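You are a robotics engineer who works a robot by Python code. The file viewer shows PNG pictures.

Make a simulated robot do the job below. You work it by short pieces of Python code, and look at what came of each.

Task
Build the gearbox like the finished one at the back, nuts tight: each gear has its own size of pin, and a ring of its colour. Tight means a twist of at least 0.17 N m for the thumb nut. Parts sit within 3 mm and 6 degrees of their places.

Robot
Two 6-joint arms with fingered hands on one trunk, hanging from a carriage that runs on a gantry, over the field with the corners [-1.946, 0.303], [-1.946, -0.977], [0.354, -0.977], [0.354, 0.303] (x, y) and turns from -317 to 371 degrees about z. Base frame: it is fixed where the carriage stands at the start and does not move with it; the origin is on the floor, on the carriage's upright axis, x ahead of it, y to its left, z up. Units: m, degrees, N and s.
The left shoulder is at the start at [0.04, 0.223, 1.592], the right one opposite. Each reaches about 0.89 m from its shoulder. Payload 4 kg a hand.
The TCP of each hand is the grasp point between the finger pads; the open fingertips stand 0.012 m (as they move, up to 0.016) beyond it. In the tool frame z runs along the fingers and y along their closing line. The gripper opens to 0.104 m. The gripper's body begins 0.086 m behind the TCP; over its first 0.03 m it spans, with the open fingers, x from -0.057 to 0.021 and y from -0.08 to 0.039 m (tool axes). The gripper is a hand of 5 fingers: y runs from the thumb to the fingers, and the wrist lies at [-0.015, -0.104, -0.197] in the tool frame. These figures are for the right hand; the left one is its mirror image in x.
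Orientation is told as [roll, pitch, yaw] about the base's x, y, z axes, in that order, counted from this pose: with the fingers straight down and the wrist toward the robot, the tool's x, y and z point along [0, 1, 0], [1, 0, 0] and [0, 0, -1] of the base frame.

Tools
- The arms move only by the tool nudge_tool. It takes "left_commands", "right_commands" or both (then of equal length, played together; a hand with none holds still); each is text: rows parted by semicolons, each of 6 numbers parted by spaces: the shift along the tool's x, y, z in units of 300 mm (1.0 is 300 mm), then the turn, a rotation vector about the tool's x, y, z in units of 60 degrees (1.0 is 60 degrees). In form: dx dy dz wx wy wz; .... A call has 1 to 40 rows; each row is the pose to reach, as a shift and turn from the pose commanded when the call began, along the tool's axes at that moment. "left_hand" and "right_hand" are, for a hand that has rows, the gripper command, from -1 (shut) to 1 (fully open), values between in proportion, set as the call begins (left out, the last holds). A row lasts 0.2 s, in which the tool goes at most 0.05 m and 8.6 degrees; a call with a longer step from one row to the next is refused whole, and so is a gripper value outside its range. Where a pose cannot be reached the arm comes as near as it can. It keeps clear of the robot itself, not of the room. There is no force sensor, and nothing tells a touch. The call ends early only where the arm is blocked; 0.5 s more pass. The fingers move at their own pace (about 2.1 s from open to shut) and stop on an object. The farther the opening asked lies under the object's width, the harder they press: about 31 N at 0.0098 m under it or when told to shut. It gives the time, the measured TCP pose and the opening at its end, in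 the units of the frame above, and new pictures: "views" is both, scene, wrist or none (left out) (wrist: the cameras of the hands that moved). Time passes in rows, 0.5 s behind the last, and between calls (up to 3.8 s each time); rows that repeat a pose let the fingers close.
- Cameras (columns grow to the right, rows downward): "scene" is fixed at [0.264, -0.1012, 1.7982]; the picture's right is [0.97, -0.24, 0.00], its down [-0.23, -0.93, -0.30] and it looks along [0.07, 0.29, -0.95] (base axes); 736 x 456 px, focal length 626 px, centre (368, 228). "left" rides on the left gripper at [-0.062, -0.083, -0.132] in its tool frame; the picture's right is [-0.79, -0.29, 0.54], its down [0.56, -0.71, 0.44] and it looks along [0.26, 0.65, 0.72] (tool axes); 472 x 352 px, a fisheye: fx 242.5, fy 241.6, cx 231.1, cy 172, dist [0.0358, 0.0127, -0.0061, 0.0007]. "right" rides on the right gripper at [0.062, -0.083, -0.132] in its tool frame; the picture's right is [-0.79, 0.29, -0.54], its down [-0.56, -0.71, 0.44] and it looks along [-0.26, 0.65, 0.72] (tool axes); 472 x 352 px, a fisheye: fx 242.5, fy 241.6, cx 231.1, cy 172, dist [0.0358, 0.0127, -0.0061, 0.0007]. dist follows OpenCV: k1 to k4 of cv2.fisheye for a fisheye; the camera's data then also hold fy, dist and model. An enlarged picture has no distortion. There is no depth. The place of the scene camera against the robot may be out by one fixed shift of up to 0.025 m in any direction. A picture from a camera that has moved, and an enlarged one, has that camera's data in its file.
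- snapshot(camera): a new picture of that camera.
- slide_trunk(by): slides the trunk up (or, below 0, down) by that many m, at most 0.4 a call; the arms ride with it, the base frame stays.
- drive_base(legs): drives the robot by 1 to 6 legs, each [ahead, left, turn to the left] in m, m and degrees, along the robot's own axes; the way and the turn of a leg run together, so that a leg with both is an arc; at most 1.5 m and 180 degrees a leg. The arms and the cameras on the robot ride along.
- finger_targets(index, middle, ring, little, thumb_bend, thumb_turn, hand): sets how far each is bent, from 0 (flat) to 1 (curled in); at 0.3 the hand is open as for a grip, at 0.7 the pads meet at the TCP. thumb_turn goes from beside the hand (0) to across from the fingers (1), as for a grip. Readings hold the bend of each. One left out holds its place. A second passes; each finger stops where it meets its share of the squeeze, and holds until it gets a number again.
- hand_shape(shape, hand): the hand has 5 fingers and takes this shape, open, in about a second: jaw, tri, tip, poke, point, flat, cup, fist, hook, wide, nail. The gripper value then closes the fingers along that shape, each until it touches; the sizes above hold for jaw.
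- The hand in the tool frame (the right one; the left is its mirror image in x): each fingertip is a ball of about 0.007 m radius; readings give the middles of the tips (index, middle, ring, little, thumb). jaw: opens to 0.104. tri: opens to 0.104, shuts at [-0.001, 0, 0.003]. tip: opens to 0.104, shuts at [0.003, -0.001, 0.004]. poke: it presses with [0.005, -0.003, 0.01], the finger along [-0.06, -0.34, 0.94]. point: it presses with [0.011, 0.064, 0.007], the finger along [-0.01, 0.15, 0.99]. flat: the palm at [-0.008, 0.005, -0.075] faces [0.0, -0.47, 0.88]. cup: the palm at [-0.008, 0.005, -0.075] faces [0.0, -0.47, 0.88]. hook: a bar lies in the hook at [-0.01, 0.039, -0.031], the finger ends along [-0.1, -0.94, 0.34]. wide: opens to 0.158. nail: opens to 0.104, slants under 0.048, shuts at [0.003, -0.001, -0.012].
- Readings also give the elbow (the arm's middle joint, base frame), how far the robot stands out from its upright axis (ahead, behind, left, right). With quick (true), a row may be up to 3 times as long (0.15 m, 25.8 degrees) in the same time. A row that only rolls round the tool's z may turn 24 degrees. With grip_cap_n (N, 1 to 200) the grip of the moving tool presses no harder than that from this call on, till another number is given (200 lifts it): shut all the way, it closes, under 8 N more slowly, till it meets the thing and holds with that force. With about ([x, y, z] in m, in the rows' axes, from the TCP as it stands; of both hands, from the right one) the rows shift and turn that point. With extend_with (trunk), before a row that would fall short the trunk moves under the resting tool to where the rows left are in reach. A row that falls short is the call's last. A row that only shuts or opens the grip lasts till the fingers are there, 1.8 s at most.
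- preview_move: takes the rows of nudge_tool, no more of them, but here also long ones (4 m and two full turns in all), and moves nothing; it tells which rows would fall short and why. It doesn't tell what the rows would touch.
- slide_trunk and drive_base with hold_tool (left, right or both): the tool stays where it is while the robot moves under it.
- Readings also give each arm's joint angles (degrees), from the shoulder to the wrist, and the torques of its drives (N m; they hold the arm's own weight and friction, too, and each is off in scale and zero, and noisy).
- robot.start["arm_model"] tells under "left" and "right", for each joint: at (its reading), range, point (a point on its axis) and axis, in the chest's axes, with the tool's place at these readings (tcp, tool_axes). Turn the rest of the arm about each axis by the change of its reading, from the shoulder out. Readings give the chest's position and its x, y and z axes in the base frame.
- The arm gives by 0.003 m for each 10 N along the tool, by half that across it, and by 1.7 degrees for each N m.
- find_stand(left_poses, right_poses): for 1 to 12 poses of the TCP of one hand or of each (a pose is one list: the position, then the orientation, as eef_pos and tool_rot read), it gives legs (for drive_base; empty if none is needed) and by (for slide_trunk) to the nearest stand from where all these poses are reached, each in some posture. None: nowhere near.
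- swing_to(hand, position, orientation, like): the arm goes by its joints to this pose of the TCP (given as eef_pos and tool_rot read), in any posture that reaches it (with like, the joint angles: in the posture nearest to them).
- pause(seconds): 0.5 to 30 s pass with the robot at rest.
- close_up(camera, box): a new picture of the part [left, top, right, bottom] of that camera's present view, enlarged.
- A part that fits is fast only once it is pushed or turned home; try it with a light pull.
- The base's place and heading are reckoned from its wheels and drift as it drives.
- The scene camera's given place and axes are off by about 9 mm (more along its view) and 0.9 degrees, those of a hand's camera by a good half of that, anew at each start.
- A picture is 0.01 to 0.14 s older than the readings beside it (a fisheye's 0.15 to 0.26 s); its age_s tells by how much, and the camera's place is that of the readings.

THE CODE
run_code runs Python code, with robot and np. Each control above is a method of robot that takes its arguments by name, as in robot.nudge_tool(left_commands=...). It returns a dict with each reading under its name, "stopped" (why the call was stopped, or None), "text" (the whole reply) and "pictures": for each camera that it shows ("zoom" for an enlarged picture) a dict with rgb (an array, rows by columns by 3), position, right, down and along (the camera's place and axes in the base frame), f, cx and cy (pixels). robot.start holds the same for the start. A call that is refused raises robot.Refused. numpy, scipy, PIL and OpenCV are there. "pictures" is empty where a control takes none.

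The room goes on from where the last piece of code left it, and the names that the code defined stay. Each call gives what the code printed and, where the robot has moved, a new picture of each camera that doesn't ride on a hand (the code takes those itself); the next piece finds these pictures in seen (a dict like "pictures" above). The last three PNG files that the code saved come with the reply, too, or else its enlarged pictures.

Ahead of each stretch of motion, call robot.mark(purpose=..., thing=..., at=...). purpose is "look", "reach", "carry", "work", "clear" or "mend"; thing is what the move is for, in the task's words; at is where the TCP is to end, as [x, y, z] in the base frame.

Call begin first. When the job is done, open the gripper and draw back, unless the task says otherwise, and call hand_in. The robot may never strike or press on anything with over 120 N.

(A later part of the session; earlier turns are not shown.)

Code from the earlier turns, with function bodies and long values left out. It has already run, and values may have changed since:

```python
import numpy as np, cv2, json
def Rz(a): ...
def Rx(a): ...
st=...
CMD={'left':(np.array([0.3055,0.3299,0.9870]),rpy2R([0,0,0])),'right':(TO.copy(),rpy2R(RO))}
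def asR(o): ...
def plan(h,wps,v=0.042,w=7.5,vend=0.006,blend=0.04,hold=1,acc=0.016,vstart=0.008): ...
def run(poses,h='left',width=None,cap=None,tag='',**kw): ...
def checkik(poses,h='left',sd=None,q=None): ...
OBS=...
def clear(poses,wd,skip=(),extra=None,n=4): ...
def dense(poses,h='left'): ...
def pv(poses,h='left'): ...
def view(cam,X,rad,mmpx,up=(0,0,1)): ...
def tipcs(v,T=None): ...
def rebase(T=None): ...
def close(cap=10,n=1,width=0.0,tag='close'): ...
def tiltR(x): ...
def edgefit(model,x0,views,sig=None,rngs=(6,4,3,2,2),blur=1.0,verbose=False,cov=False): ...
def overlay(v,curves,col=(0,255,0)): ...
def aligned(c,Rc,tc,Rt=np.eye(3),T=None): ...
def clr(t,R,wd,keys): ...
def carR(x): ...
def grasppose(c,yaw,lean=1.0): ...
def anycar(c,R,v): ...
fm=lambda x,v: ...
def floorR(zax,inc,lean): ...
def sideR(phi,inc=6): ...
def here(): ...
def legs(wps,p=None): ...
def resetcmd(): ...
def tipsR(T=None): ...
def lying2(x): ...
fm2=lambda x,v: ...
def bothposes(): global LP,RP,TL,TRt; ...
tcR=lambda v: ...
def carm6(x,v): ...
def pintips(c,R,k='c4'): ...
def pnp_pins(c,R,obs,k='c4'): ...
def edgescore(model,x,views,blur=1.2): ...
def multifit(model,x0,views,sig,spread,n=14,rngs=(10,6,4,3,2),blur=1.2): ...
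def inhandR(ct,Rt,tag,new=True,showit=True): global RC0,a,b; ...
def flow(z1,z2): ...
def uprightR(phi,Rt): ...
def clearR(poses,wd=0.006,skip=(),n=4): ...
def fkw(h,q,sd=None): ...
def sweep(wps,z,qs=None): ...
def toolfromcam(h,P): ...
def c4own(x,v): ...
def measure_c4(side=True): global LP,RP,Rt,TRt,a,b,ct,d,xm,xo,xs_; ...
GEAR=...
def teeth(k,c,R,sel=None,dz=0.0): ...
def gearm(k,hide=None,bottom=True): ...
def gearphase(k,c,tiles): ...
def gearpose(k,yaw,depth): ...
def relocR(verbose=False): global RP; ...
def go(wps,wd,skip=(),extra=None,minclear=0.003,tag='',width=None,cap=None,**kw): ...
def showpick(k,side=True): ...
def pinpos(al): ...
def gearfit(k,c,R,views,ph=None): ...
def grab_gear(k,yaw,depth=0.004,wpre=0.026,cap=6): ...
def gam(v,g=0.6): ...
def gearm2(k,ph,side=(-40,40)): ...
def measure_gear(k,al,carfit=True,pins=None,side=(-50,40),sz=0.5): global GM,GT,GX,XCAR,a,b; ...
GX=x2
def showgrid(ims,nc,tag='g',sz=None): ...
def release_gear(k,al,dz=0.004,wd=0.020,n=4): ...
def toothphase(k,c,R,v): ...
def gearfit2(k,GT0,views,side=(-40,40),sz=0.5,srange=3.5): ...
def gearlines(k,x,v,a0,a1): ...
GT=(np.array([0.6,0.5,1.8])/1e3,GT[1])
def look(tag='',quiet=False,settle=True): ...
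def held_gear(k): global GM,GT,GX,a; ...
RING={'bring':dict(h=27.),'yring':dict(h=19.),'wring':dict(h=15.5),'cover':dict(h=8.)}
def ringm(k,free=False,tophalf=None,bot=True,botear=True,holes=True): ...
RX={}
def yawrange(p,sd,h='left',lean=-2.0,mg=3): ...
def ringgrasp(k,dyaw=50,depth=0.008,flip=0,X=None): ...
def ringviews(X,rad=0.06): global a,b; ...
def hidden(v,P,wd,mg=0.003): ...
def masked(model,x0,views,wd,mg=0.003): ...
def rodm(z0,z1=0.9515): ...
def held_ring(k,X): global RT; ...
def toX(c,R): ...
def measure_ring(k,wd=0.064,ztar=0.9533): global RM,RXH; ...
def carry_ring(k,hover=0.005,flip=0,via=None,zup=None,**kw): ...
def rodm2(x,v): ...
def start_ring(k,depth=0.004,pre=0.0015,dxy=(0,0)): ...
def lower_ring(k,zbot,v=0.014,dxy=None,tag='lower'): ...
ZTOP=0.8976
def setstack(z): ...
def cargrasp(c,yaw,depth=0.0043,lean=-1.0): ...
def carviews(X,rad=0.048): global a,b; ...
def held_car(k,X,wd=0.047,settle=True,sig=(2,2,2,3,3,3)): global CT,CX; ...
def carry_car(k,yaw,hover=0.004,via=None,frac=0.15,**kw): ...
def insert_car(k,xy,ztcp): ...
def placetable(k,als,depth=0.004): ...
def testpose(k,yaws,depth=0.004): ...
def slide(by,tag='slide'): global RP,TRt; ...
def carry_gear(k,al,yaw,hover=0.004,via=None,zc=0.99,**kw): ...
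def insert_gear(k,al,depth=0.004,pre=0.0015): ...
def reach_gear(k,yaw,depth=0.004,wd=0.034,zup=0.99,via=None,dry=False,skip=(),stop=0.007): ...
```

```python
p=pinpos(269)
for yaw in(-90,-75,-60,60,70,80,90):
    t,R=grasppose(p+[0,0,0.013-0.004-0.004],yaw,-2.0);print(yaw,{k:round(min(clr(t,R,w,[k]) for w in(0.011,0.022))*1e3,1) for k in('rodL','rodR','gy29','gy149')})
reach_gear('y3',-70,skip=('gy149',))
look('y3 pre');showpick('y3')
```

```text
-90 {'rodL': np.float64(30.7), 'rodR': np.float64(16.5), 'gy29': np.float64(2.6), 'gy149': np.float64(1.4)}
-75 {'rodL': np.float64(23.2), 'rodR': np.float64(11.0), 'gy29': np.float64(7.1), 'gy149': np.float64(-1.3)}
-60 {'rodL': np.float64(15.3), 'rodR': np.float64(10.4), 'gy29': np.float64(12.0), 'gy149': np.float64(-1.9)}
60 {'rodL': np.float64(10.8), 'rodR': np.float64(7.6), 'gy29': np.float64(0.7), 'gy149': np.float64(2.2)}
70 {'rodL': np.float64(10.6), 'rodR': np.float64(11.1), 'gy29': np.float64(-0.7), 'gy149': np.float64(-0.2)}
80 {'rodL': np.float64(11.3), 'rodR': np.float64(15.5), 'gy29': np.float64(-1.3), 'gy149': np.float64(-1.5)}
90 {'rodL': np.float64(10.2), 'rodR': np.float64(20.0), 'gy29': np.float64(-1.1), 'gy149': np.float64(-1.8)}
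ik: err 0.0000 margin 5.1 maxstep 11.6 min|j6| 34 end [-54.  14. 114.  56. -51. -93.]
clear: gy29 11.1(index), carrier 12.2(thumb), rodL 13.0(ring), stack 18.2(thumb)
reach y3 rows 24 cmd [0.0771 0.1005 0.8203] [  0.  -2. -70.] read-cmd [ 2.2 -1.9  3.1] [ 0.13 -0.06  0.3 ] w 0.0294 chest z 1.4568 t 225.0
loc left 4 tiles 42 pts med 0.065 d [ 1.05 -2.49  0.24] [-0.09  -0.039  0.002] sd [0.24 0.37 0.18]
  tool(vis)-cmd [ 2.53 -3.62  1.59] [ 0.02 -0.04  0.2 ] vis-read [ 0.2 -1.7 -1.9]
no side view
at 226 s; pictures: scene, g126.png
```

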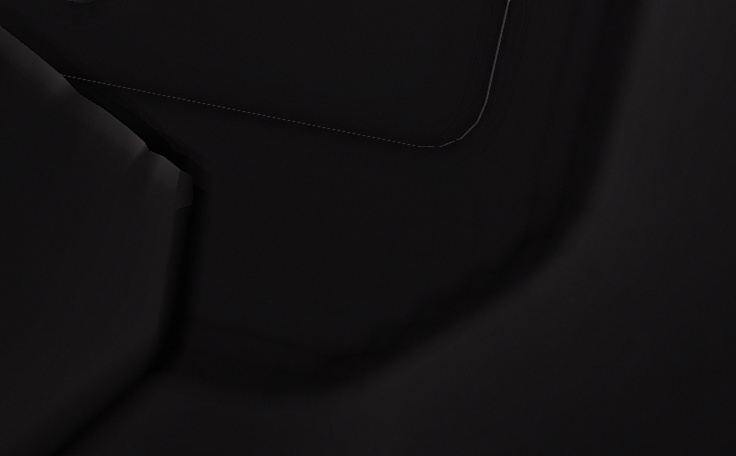

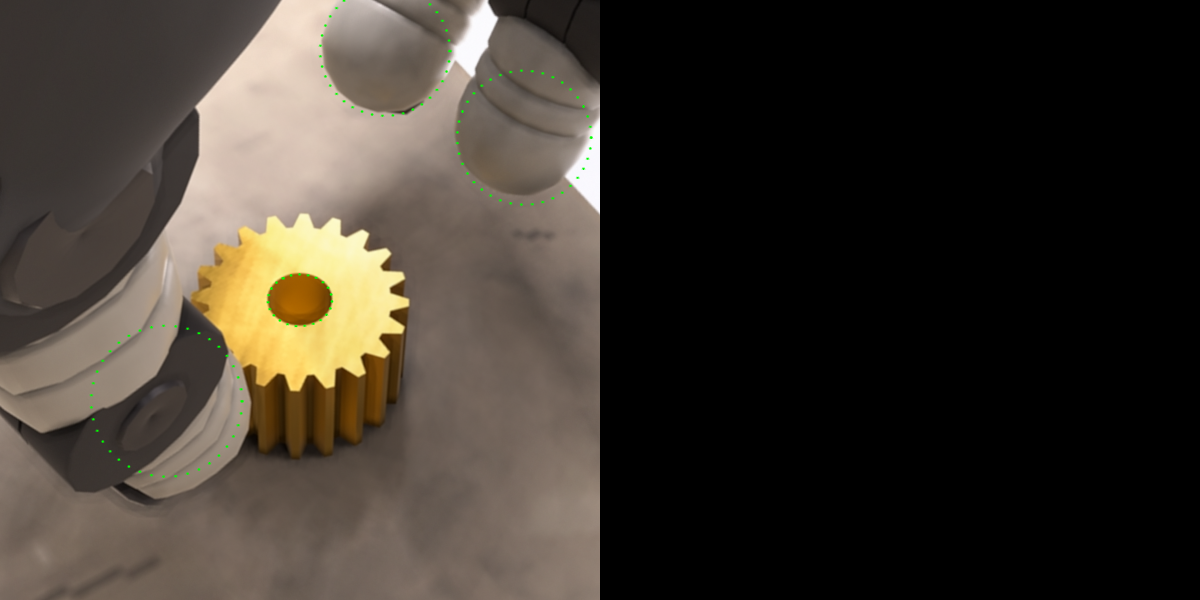

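```python
def grab_gear(k,yaw,depth=0.004,wpre=0.026,cap=6):
    g,Rg=gearpose(k,yaw,depth);rebase();t=CMD['left'][0];ps=[(g,Rg)]
    if np.linalg.norm(t[:2]-g[:2])>0.002: ps=[(np.r_[g[:2],t[2]*0.7+g[2]*0.3],Rg)]+ps
    run(ps,width=wpre,tag='down');close(cap,n=4);OBS.pop(k,None)
grab_gear('y3',-70,depth=0.004,wpre=0.028)
held_gear('y3')
assert 0.008<st['left_gripper_width']<0.017 and GT[0][2]<0.0018
carry_gear('y3',269,61,hover=0.004,w=8.3,via=[([0.36,0.19,0.985],asR(10)@Rx(-2))])
measure_gear('y3',269,side=(-20,70),pins=[1])
```

```text
down rows 2 cmd [0.0771 0.1005 0.8133] [  0.  -2. -70.] read-cmd [-0.3  2.   0.9] [ 0.22 -0.02  0.3 ] w 0.0265 chest z 1.4569 t 226.4
close rows 4 cmd [0.0771 0.1005 0.8133] [  0.  -2. -70.] read-cmd [-0.8  1.9  0.8] [ 0.22 -0.02  0.4 ] w 0.0082 chest z 1.4568 t 228.1
  tips [-0.0062, 0.011, 0.0048] [0.01, 0.0108, 0.0037] [0.0009, -0.0155, 0.0028]
loc left 4 tiles 43 pts med 0.070 d [-0.34 -1.31 -1.08] [ 0.087 -0.047  0.024] sd [0.23 0.33 0.18]
  tool(vis)-cmd [ 0.14 -0.45 -1.08] [ 0.23 -0.06  0.28] vis-read [ 0.9 -2.3 -1.9]
multifit score 8.00 [ 77.95 101.83]
multifit score 7.52 [ 78.06 101.75 813.27   0.29  -0.35  13.48]
gear top in tool [ 1.4 -1.3 -1.1] tilt [ 0.3 -0.3]
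ik: err 0.0000 margin 1.1 maxstep 13.0 min|j6| 37 end [ -4.  -2.  96. -37. -73.  64.]
clear: gy149 7.7(middle), gy29 8.2(index), rodR 9.3(index), carrier 16.8(held)
carry y3 rows 21 cmd [0.4559 0.2419 0.9326] [ 0.1 -1.8 61. ] read-cmd [ 1.4  1.6 -0.6] [-0.1   0.24  0.  ] w 0.0079 chest z 1.4568 t 232.8
loc left 12 tiles 719 pts med 0.085 d [-0.11  0.97 -0.95] [-0.028 -0.014  0.031] sd [0.02 0.02 0.02]
  tool(vis)-cmd [ 0.27  2.   -1.15] [-0.07  0.18 -0.02] vis-read [-1.2  0.4 -0.8]
  side cam moved [-0.  -0.1 -0. ]
multifit score 7.97 [454.05 242.87]
multifit score 7.05 [454.01 243.09 932.28   0.31   0.16  17.6 ]
  side: dz 0.1 score 5.1 (median 2.3)
fit [453.94 260.45 903.82  -0.13   0.44 150.1 ] sd [0.02 0.02 0.02 0.05 0.08 0.07] rms 0.54 used [0.63, 0.61]
gear top in tool [ 1.4 -1.8 -1. ] tilt [ 0.3 -0.1]  BORE BOTTOM - PIN TIP [-0.01  1.59  2.82]
at 233 s; pictures: scene, g127.png, g128.png
```

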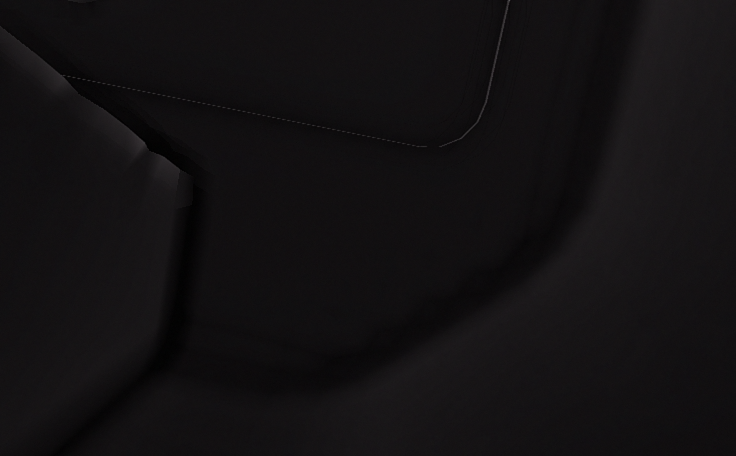

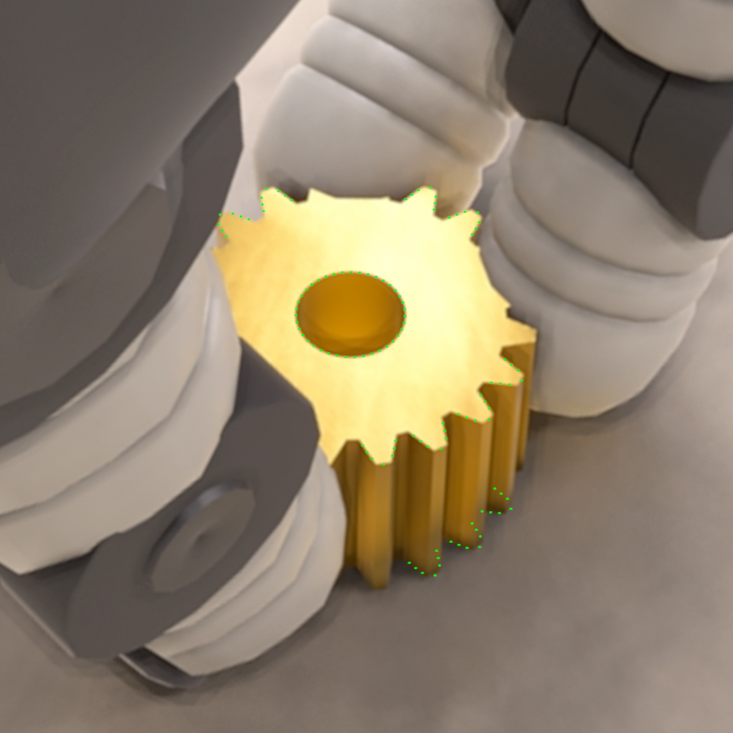

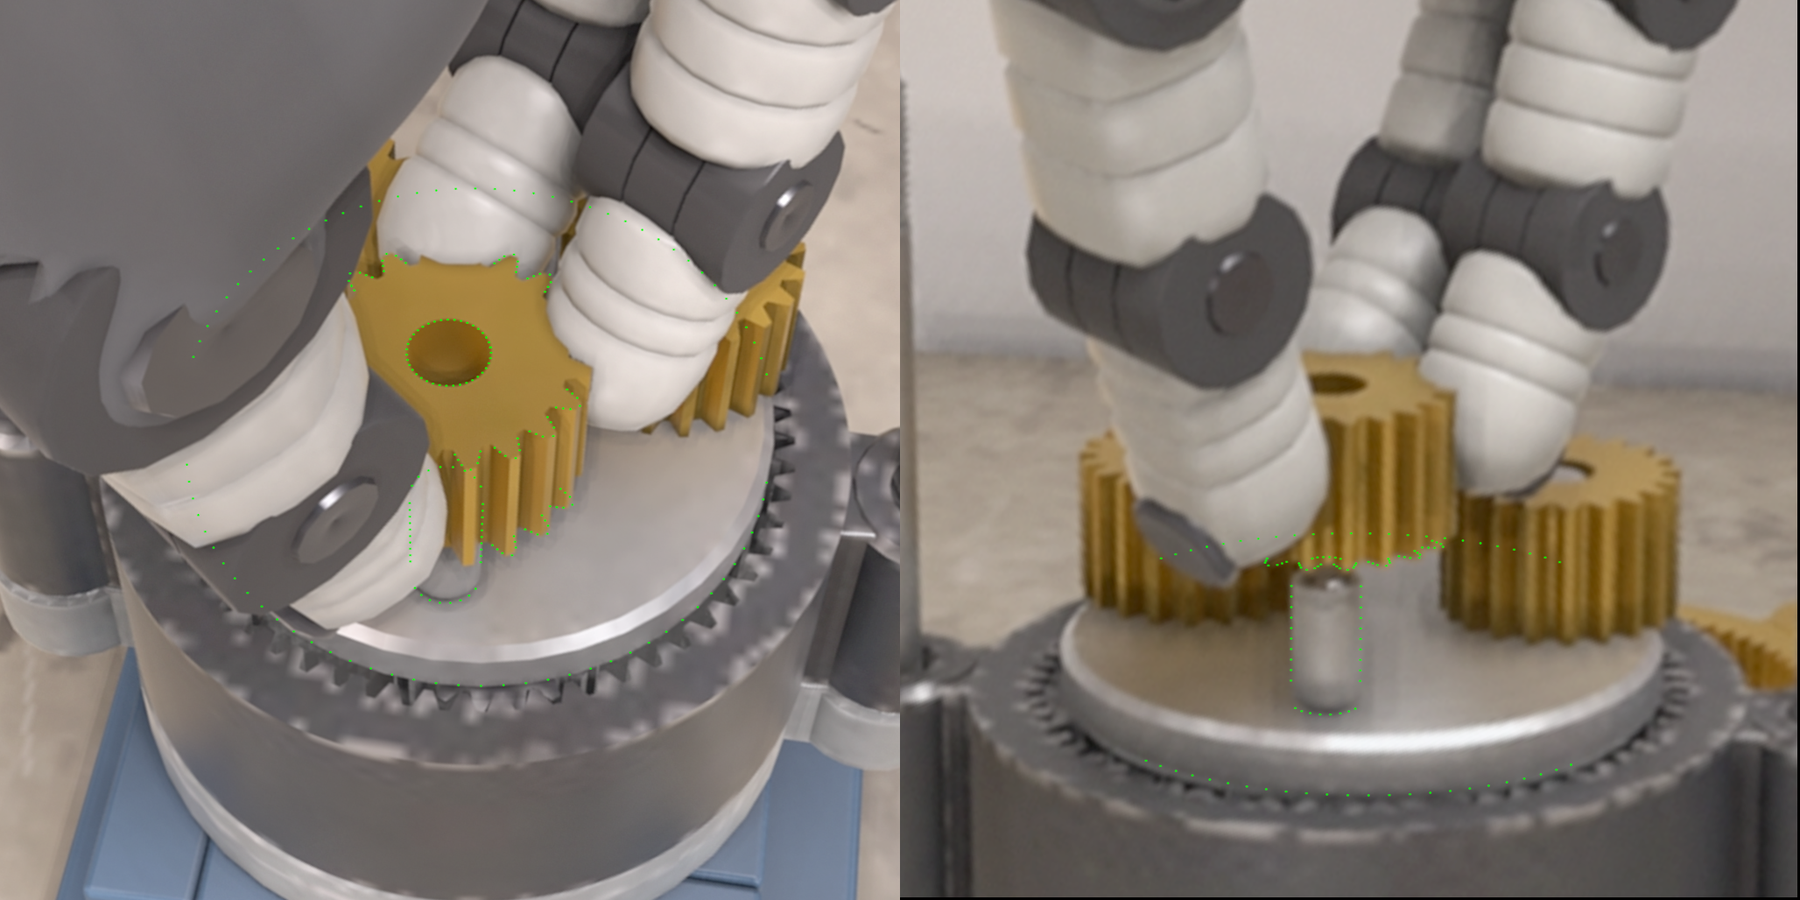

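```python
def insert_gear(k,al,depth=0.004,pre=0.0015,gain=0.75):
    g=GEAR[k[0]];rebase();c=GX[:3]/1e3;R=tiltR(GX[3:5]);bot=c-R[:,2]*g['h']/1e3;p=pinpos(al);e=(bot-p)*[1,1,0];e=e/max(1,np.linalg.norm(e)/0.002)
    t1,R1_=aligned(bot,R,p+[0,0,pre]+e*(1-gain));t2=t1-[0,0,pre+depth];dz=bot[2]-p[2]-pre
    ps=[(t1+[0,0,dz*0.4],R1_),(t1,R1_)]+[(t1+(t2-t1)*u,R1_) for u in np.linspace(0,1,max(2,int(np.ceil((pre+depth)/0.003))+1))[1:]]
    o=clear(ps,0.012,skip=('stack','block','bearing'));assert o[0][1][0]>0.0
    run(ps,tag='insert '+k)
insert_gear('y3',269,depth=0.003,pre=0.001)
measure_gear('y3',269,side=(-20,70),pins=[1])
```

```text
clear: gy149 2.6(middle), gy29 2.7(index), rodR 6.9(index), carrier 11.2(middle)
insert y3 rows 4 cmd [0.4562 0.2428 0.9256] [ 0.3 -1.4 61. ] read-cmd [ 1.5 -0.3  0.8] [ 0.23 -0.08  0.02] w 0.0084 chest z 1.4568 t 234.3
loc left 12 tiles 744 pts med 0.085 d [-0.52  0.04 -0.69] [ 0.036 -0.056  0.022] sd [0.02 0.02 0.02]
  tool(vis)-cmd [-0.34  0.07  0.09] [ 0.25 -0.13  0.01] vis-read [-1.9  0.3 -0.7]
  side cam moved [-0. -0.  0.]
multifit score 8.00 [454.25 241.93]
multifit score 6.93 [454.24 242.   926.55   0.01   0.89   2.09]
  side: dz 0.1 score 4.2 (median 1.8)
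fit [453.9  260.49 903.65  -0.52   0.86 150.3 ] sd [0.02 0.03 0.02 0.05 0.08 0.09] rms 0.44 used [0.37, 0.55]
gear top in tool [ 0.9 -1.6 -1. ] tilt [-0.1  0.6]  BORE BOTTOM - PIN TIP [-0.06  0.27 -2.84]
at 235 s; pictures: scene, g129.png
```

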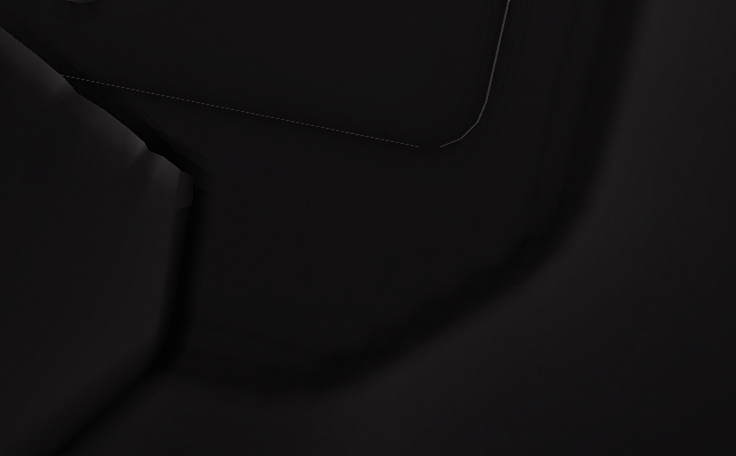

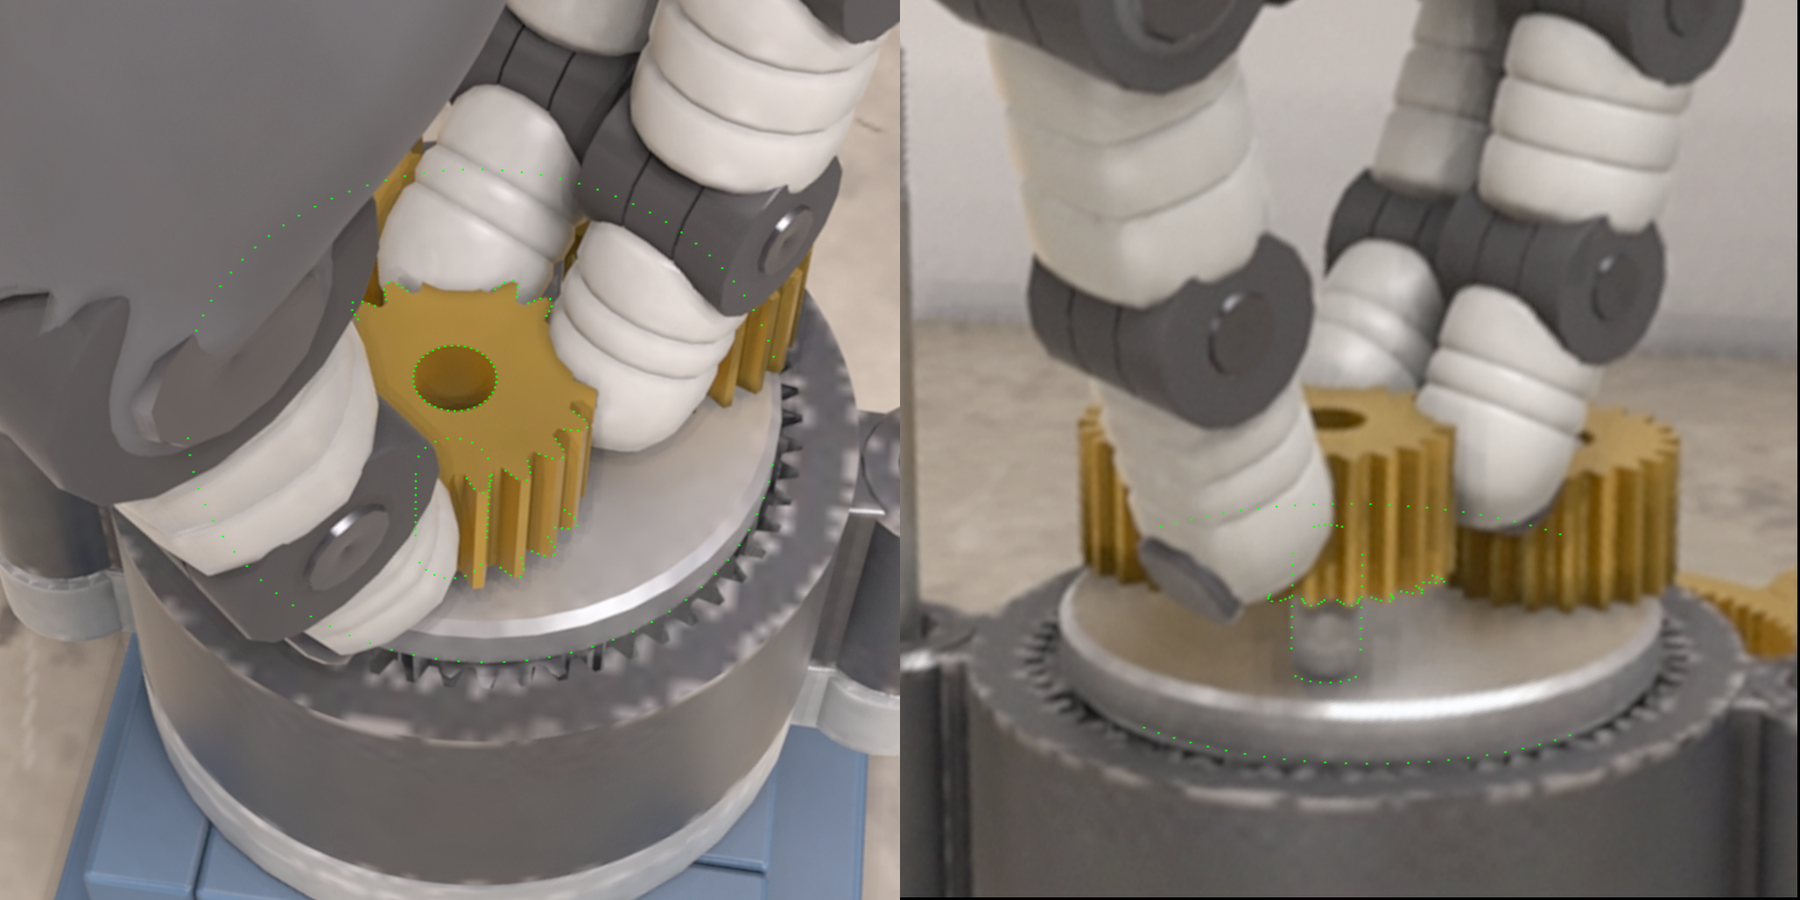

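```python
release_gear('y3',269,dz=0.0,wd=0.019)
g,Rg=ringgrasp('yring',dyaw=51,depth=0.008);p0,R0=CMD['left']
w=[(np.r_[p0[:2],0.995],R0),(np.r_[0.45,0.36,0.985],asR(85)),(np.r_[g[:2],0.90],Rg),(g+[0,0,0.022],Rg)]
ps=plan('left',w,blend=[0.025,0.05,0.04],hold=0);checkik(ps);D=dense(ps)
clear(D,0.022,skip=('gy269','yring'))
for w_ in(0.04,0.06,0.088): clear(D[3:],w_,skip=('gy269','yring'))
print(len(ps),pv(ps+[(g,Rg)]));checkik(ps+[(g,Rg)]);clear([(g,Rg)],0.088,skip=('yring',))
```

```text
release rows 4 cmd [0.4562 0.2428 0.9256] [ 0.3 -1.4 61. ] read-cmd [ 1.6 -0.2  1. ] [ 0.23 -0.08  0.02] w 0.0188 chest z 1.4568 t 236.6
ik: err 0.0000 margin 20.5 maxstep 9.5 min|j6| 65 end [ 16.  20.  46. -21. -65. 100.]
clear: gy29 2.6(index), gy149 5.0(middle), rodR 6.7(index), carrier 14.9(middle)
clear: rodR 6.4(index), gy29 12.5(middle), gy149 15.7(middle), rodL 25.7(little)
clear: rodR 5.2(index), gy29 12.6(middle), gy149 19.7(middle), rodL 25.7(little)
clear: rodR 7.5(index), gy29 15.6(middle), rodL 25.7(little), carrier 27.3(middle)
13 every row is in reach
ik: err 0.0000 margin 20.5 maxstep 9.6 min|j6| 59 end [ 19.  19.  36. -24. -59. 103.]
clear: rodL 66.0(wrist), rodR 68.0(wrist), gy149 69.6(wrist), gy29 70.6(wrist)
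at 237 s; pictures: scene, g130.png
```

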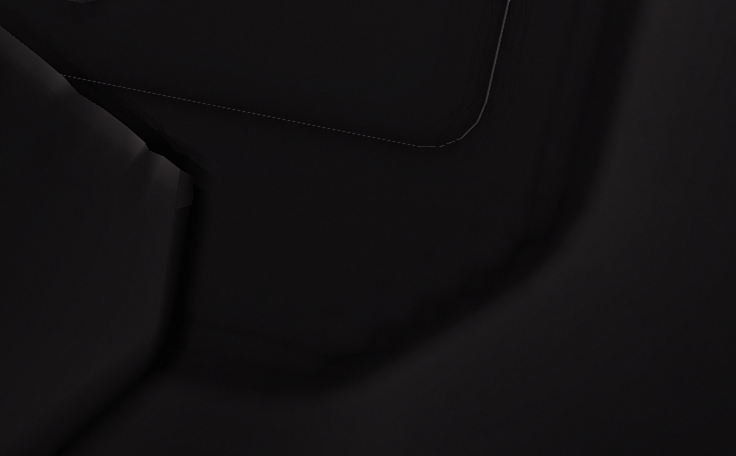

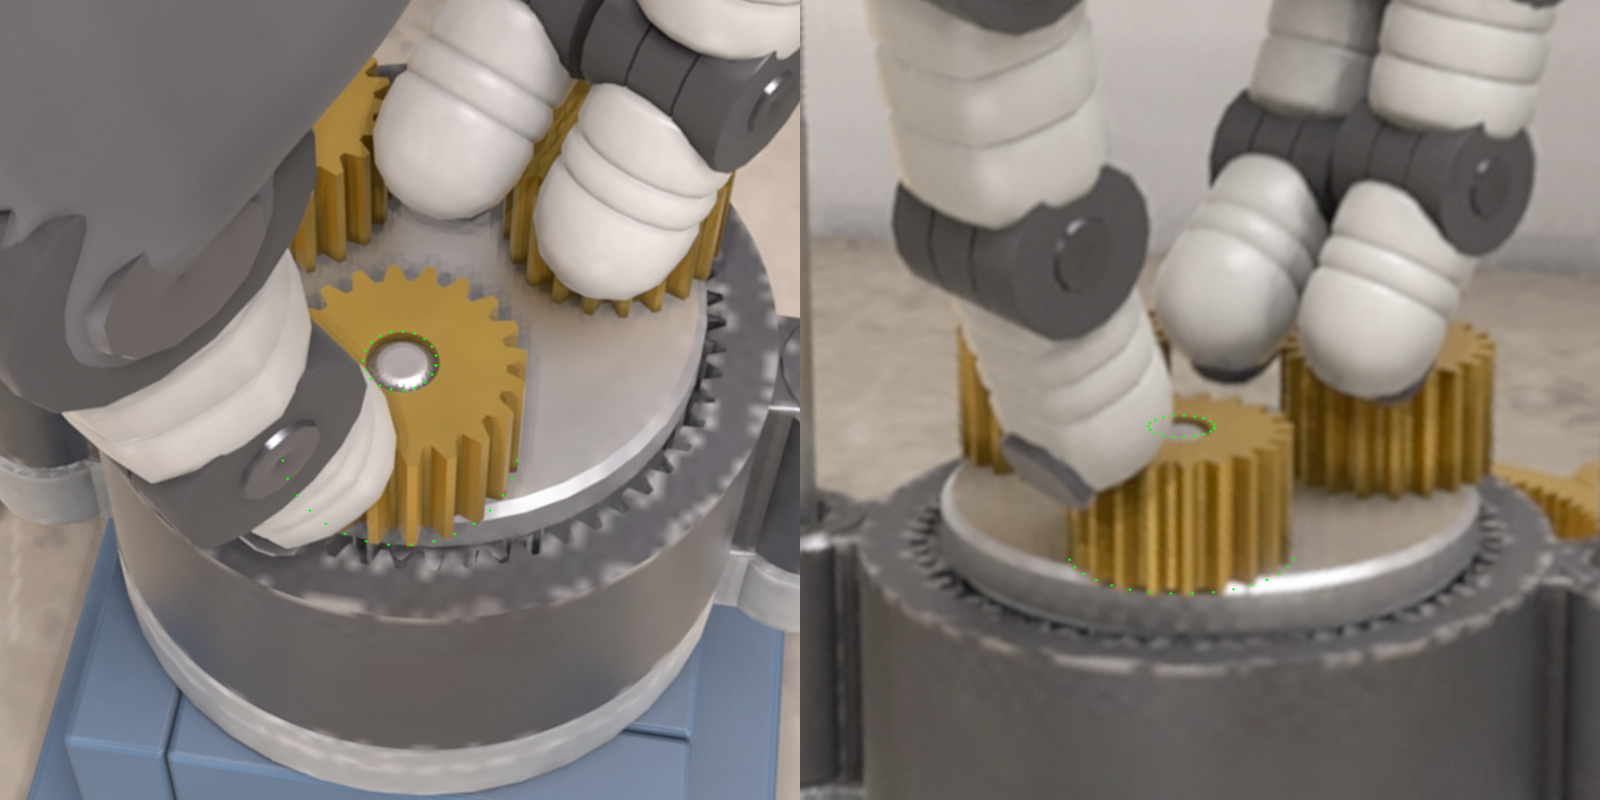

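```python
w[0]=(np.r_[p0[:2]+[-0.012,0],0.995],R0)
ps=plan('left',w,blend=[0.025,0.05,0.04],hold=0);D=dense(ps)
for w_ in(0.04,0.06,0.088): o=clear(D[3:],w_,skip=('gy269','yring'));assert o[0][1][0]>0.005
robot.mark(purpose='reach',thing='yellow ring',at=list(g))
run(ps,width=0.088,cap=10,tag='reach yring')
look('yring pre')
X=RX['yring'];a=view('left',X[:3]/1e3-[0,0,0.005],0.065,0.14);m=masked(ringm('yring'),X,[a],0.088)
X2=edgefit(m,X,[a],sig=[2,2,.1,.1,.1,2],rngs=(6,4,3,2),verbose=True)
showgrid([gam(overlay(a,m(X,a)+tipcs(a)),0.8)],1)
```

```text
clear: rodR 8.8(index), gy29 12.4(middle), gy149 14.4(middle), rodL 24.2(ring)
clear: rodR 7.3(index), gy29 12.5(middle), gy149 18.0(middle), rodL 24.2(ring)
clear: rodR 8.8(index), gy29 15.1(index), rodL 24.2(ring), gy149 26.8(middle)
reach yring rows 13 cmd [0.4491 0.4715 0.8371] [ 0.  -1.  98.3] read-cmd [-1.4  0.3  1.3] [ 0.04 -0.3   0.07] w 0.0885 chest z 1.4568 t 239.7
loc left 10 tiles 140 pts med 0.062 d [-1.79  0.33  0.16] [-0.055 -0.049 -0.003] sd [0.06 0.06 0.04]
  tool(vis)-cmd [-2.71  0.66  1.  ] [ 0.01 -0.32 -0.09] vis-read [-1.   0.1 -0.6]
fit [448.96 470.22 819.73  -0.     0.01  47.25] sd [0.02 0.03 0.06 0.06 0.05 0.04] rms 0.57 used [1.0]
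at 240 s; pictures: scene, g131.png
```

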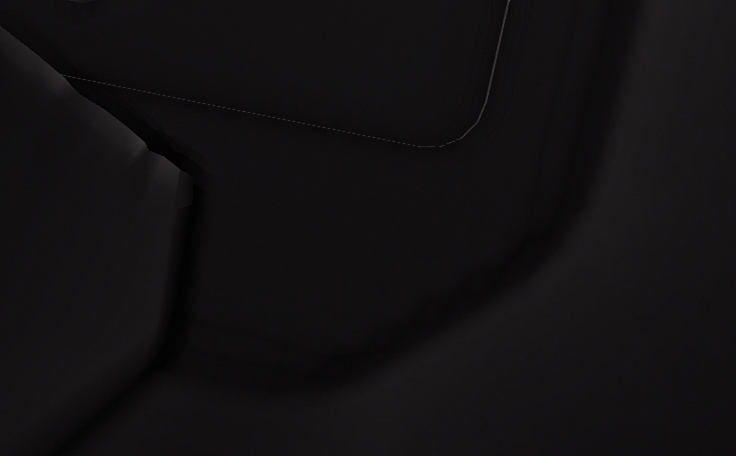

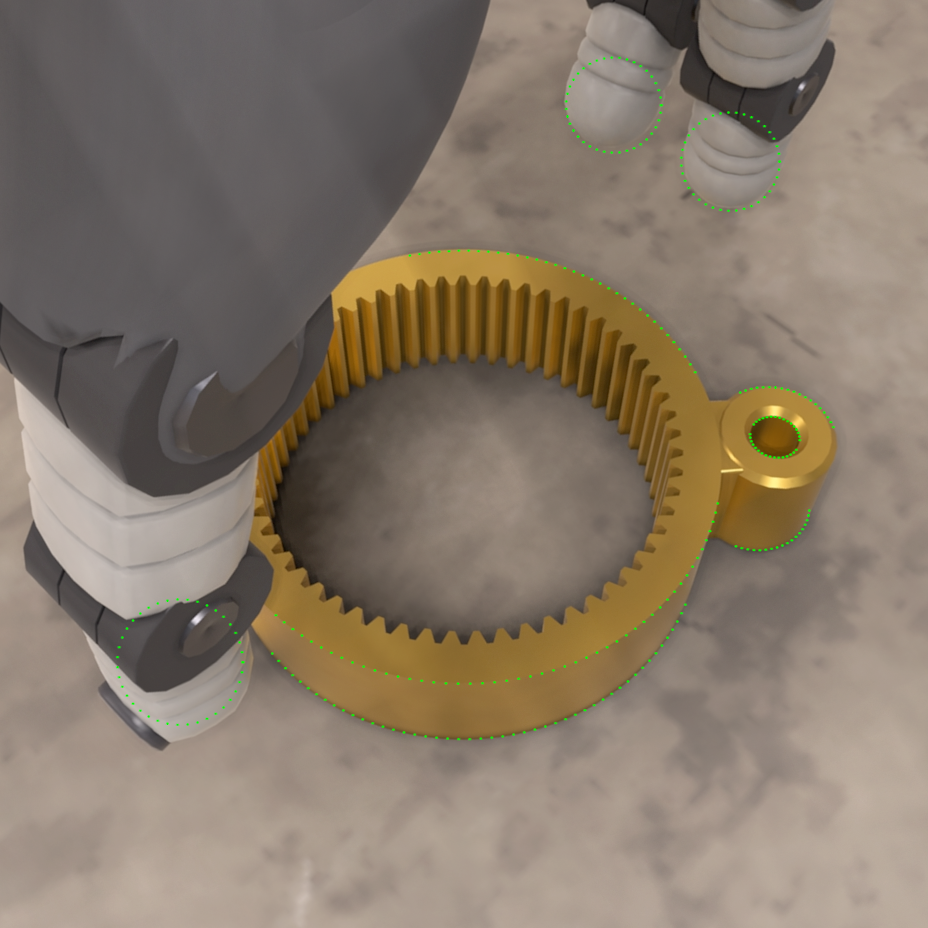

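```python
def grab_ring(k,dyaw,depth,cap=12,wpre=0.080):
    global RXH
    rebase();g,Rg=ringgrasp(k,dyaw=dyaw,depth=depth)
    run(plan('left',[(g,Rg)],hold=0),width=wpre,tag='down');close(cap,n=3);OBS.pop(k)
    look(k+' held',settle=False);X=RX[k];a=view('left',X[:3]/1e3-[0,0,0.005],(0.06,0.05),0.133);m=masked(ringm(k),X,[a],0.064)
    RXH=edgefit(m,X,[a],sig=[2,2,.15,.5,.5,2],rngs=(10,6,4,3,2),verbose=True);held_ring(k,RXH)
    showgrid([gam(overlay(a,m(RXH,a)+tipcs(a)),0.8)],1)
grab_ring('yring',51,0.008)
assert 0.06<st['left_gripper_width']<0.068 and RT[0][2]<-0.002
carry_ring('yring',hover=0.006)
measure_ring('yring')
```

```text
down rows 2 cmd [0.4491 0.4715 0.8151] [ 0.  -1.  98.3] read-cmd [2.7 0.7 0.1] [ 0.17  0.23 -0.12] w 0.0816 chest z 1.4568 t 241.0
close rows 3 cmd [0.4491 0.4715 0.8151] [ 0.  -1.  98.3] read-cmd [ 2.4  0.7 -0.2] [ 0.17  0.23 -0.02] w 0.0642 chest z 1.4568 t 242.7
  tips [-0.0087, 0.0362, 0.0046] [0.0106, 0.0362, 0.0041] [-0.0002, -0.0422, 0.0034]
loc left 11 tiles 123 pts med 0.050 d [-0.89  0.12 -0.46] [-0.003  0.006  0.015] sd [0.08 0.04 0.03]
  tool(vis)-cmd [-0.07  0.45 -0.21] [ 0.16  0.14 -0.06] vis-read [-2.5 -0.2 -0. ]
fit [449.   469.81 819.83  -0.17  -0.09  47.3 ] sd [0.03 0.05 0.09 0.08 0.06 0.05] rms 0.49 used [0.98]
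ring top in tool [ 0.3 -2.  -5. ]
ik: err 0.0001 margin 26.5 maxstep 12.1 min|j6| 63 end [ -6.   3. 107. -26. -76.  52.]
clear: rodL 6.7(held), rodR 6.7(held), gy29 42.3(held), gy149 42.6(held)
carry yring rows 13 cmd [0.4544 0.2624 0.9733] [ 0.2 -1.4 51.1] read-cmd [ 2.4 -0.7  0.1] [0.17 0.14 0.02] w 0.0629 chest z 1.4568 t 245.8
loc left 12 tiles 760 pts med 0.085 d [ 0.54 -0.29 -1.37] [ 0.024 -0.009 -0.007] sd [0.02 0.02 0.02]
  tool(vis)-cmd [ 1.47 -0.33 -2.04] [0.03 0.08 0.03] vis-read [-0.7  0.7 -0. ]
  side cam moved [-0.1 -0.1 -0.1]
multifit score 14.35 [454.62 259.75 976.39   0.26  -0.33   0.56]
ring top in tool [-0.4 -2.5 -5.2]
  hole bottom - rod L [ 1.88 -1.38  3.85]
  hole bottom - rod R [ 1.87 -0.73  4.34]
at 246 s; pictures: scene, g132.png, g133.png
```

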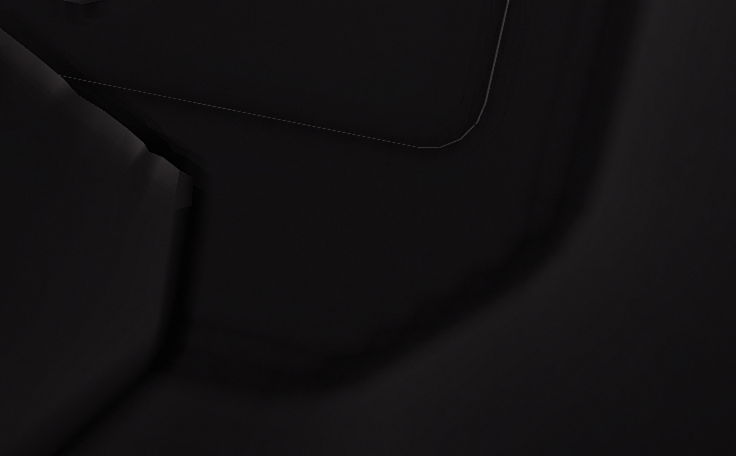

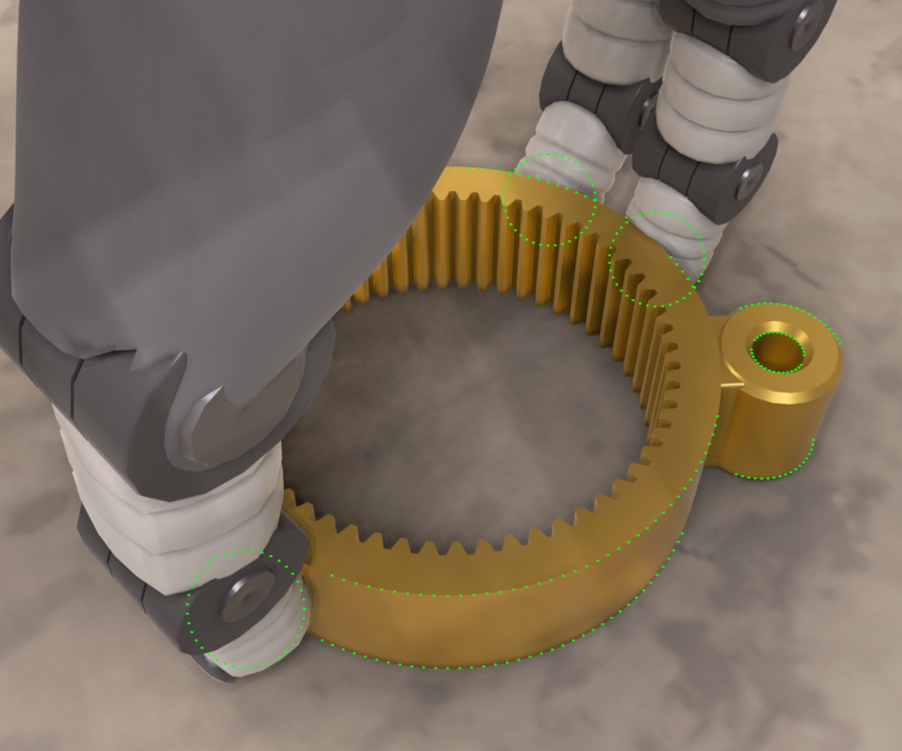

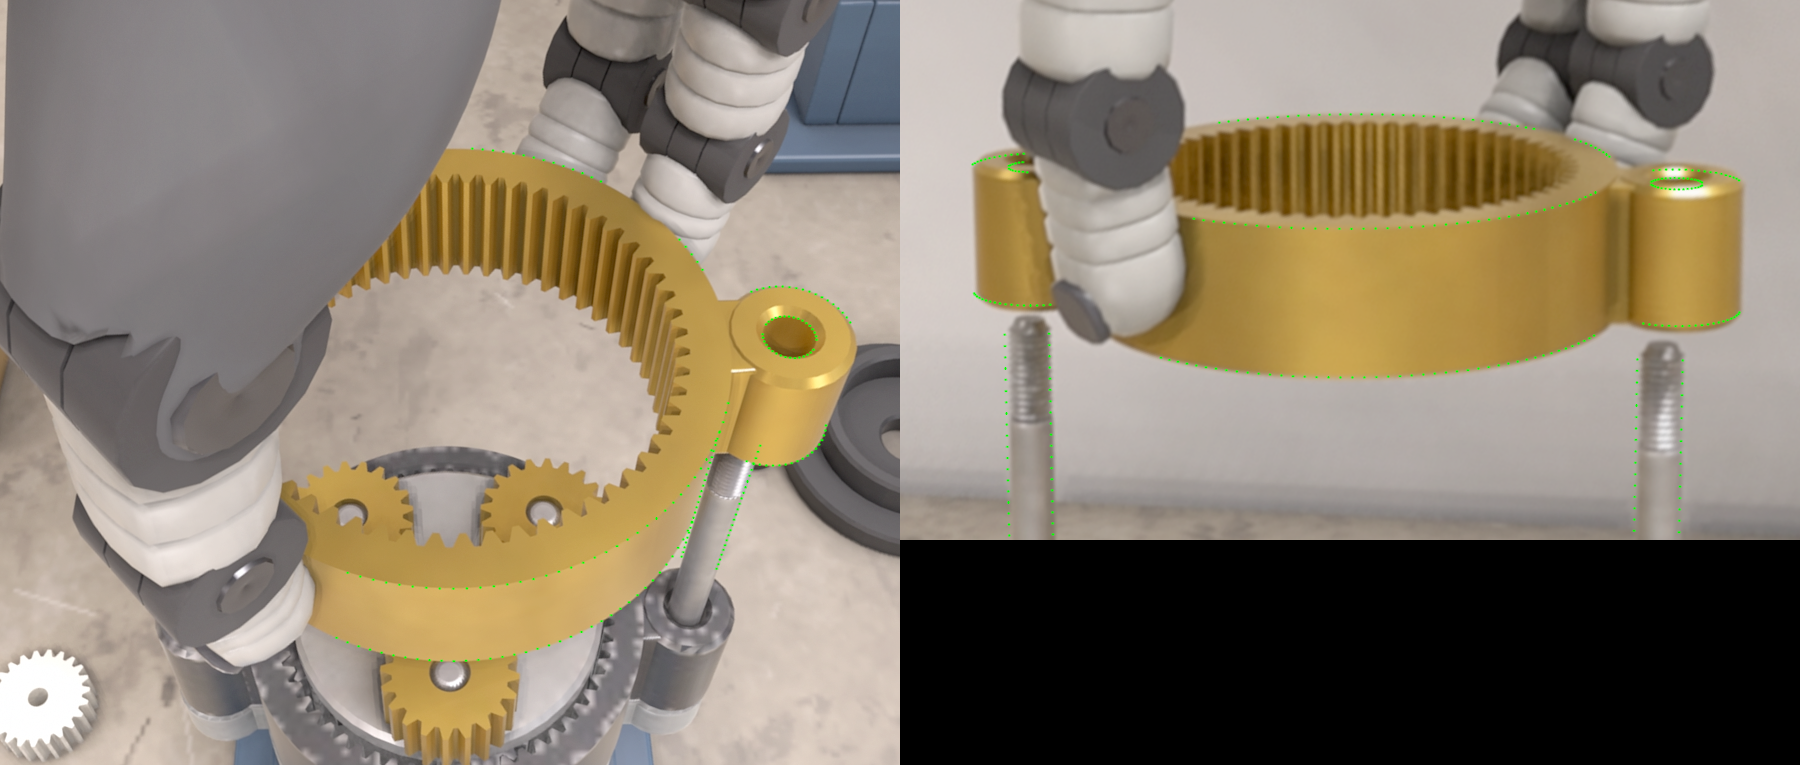

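```python
RODS0=np.array([[0.41012,0.26072],[0.49612,0.26090]]);AXT=RODS0.mean(0)
def start_ring(k,depth=0.005,pre=0.0015,gain=0.75):
    rebase();h=RING[k]['h']/1e3;R=carR(RXH);bot=RXH[:3]/1e3-R[:,2]*h;Rt=Rz(0.13+(0 if R[0,0]>0 else 180));e=bot[:2]-AXT;e=e/max(1,np.linalg.norm(e)/0.002)
    t1,R1=aligned(bot,R,np.r_[AXT+e*(1-gain),0.9533+pre],Rt);t2=t1-[0,0,pre+depth];dz=bot[2]-0.9533-pre
    ps=[(t1+[0,0,dz*0.4],R1),(t1,R1)]+[(t1+(t2-t1)*u,R1) for u in np.linspace(0,1,max(2,int(np.ceil((pre+depth)/0.003))+1))[1:]]
    run(ps,tag='start '+k)
start_ring('yring',depth=0.0045)
measure_ring('yring')
```

```text
start yring rows 4 cmd [0.4548 0.2628 0.9627] [ 0.4 -0.9 50.7] read-cmd [1.1 0.1 1.5] [0.01 0.05 0.02] w 0.0625 chest z 1.4568 t 247.5
loc left 12 tiles 793 pts med 0.084 d [-0.53  0.15 -0.35] [-0.093 -0.024  0.027] sd [0.02 0.02 0.02]
  tool(vis)-cmd [-0.55 -0.32 -0.39] [-0.04  0.14  0.01] vis-read [-1.7  0.6 -1.1]
  side cam moved [ 0.  -0.1  0. ]
multifit score 14.02 [452.73 260.57 967.06  -0.17  -0.14  -0.34]
ring top in tool [-0.  -2.4 -4.8]
  hole bottom - rod L [-0.34  0.05 -5.34]
  hole bottom - rod R [-0.34 -0.64 -5.13]
at 248 s; pictures: scene, g134.png
```

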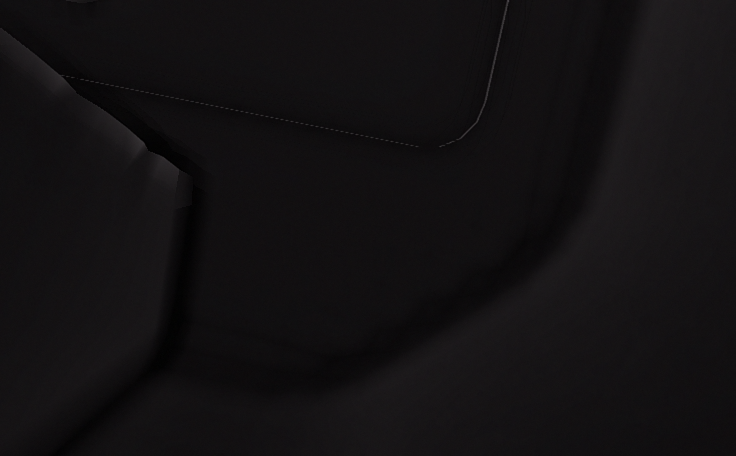

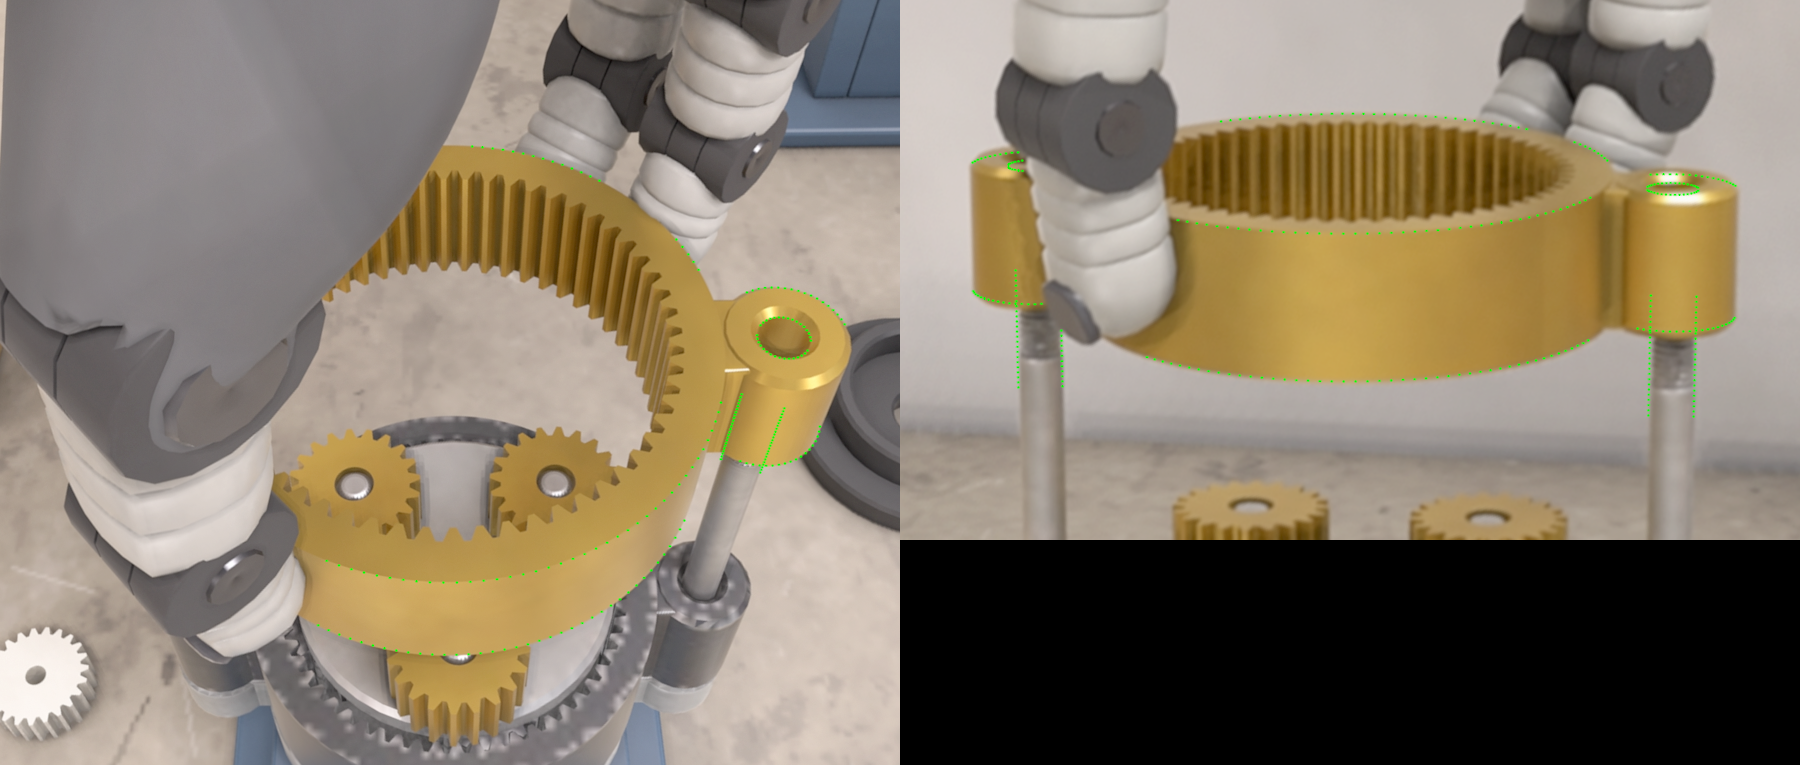

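```python
lower_ring('yring',0.9115)
z0=RT[0][2];measure_ring('yring',ztar=ZTOP)
if abs(RT[0][2]-z0)<0.0012 and np.abs(RXH[3:5]).max()<1.5:
    lower_ring('yring',ZTOP-0.0005,v=0.008)
    robot.mark(purpose='clear',thing='yellow ring',at=list(CMD['left'][0]))
    run([CMD['left']]*2,width=0.078,tag='release')
    measure_ring('yring',wd=0.078,ztar=ZTOP)
```

```text
lower yring rows 6 cmd [0.4546 0.2628 0.9257] [ 0.7 -0.8 51.2] read-cmd [1.6 0.2 1.5] [-0.15  0.05  0.04] w 0.062 chest z 1.4568 t 249.4
loc left 12 tiles 739 pts med 0.085 d [-0.24  0.13 -0.27] [-0.044 -0.007  0.012] sd [0.02 0.02 0.02]
  tool(vis)-cmd [0.81 0.38 0.67] [-0.18 -0.02 -0.07] vis-read [-0.8  0.1 -0.8]
  side cam moved [-0.5  0.  -0.2]
multifit score 12.11 [453.64 260.98 931.17  -0.02   0.05  -0.03]
ring top in tool [ 0.1 -2.8 -4.8]
  hole bottom - rod L [ 0.5   0.28 14.61]
  hole bottom - rod R [ 0.5   0.05 14.53]
lower yring rows 3 cmd [0.4549 0.263  0.9113] [ 0.5 -0.8 51.2] read-cmd [1.9 0.5 0.5] [ 0.03 -0.02 -0.15] w 0.0616 chest z 1.4568 t 250.8
release rows 2 cmd [0.4549 0.263  0.9113] [ 0.5 -0.8 51.2] read-cmd [2.4 0.7 0.1] [ 0.11 -0.09  0.05] w 0.0773 chest z 1.4568 t 252.2
loc left 12 tiles 699 pts med 0.089 d [0.11 0.32 0.11] [-0.051 -0.007 -0.037] sd [0.02 0.02 0.02]
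  tool(vis)-cmd [0.98 0.61 0.45] [-0.01 -0.04 -0.09] vis-read [-1.3 -0.1  0.4]
  side cam moved [0.6 0.1 0.2]
multifit score 12.09 [453.74 260.76 917.24   0.1   -0.08   0.25]
ring top in tool [-0.1 -3.5 -5.5]
  hole bottom - rod L [ 0.64 -0.12  0.58]
  hole bottom - rod R [0.64 0.08 0.7 ]
at 253 s; pictures: scene, g135.png, g136.png
```

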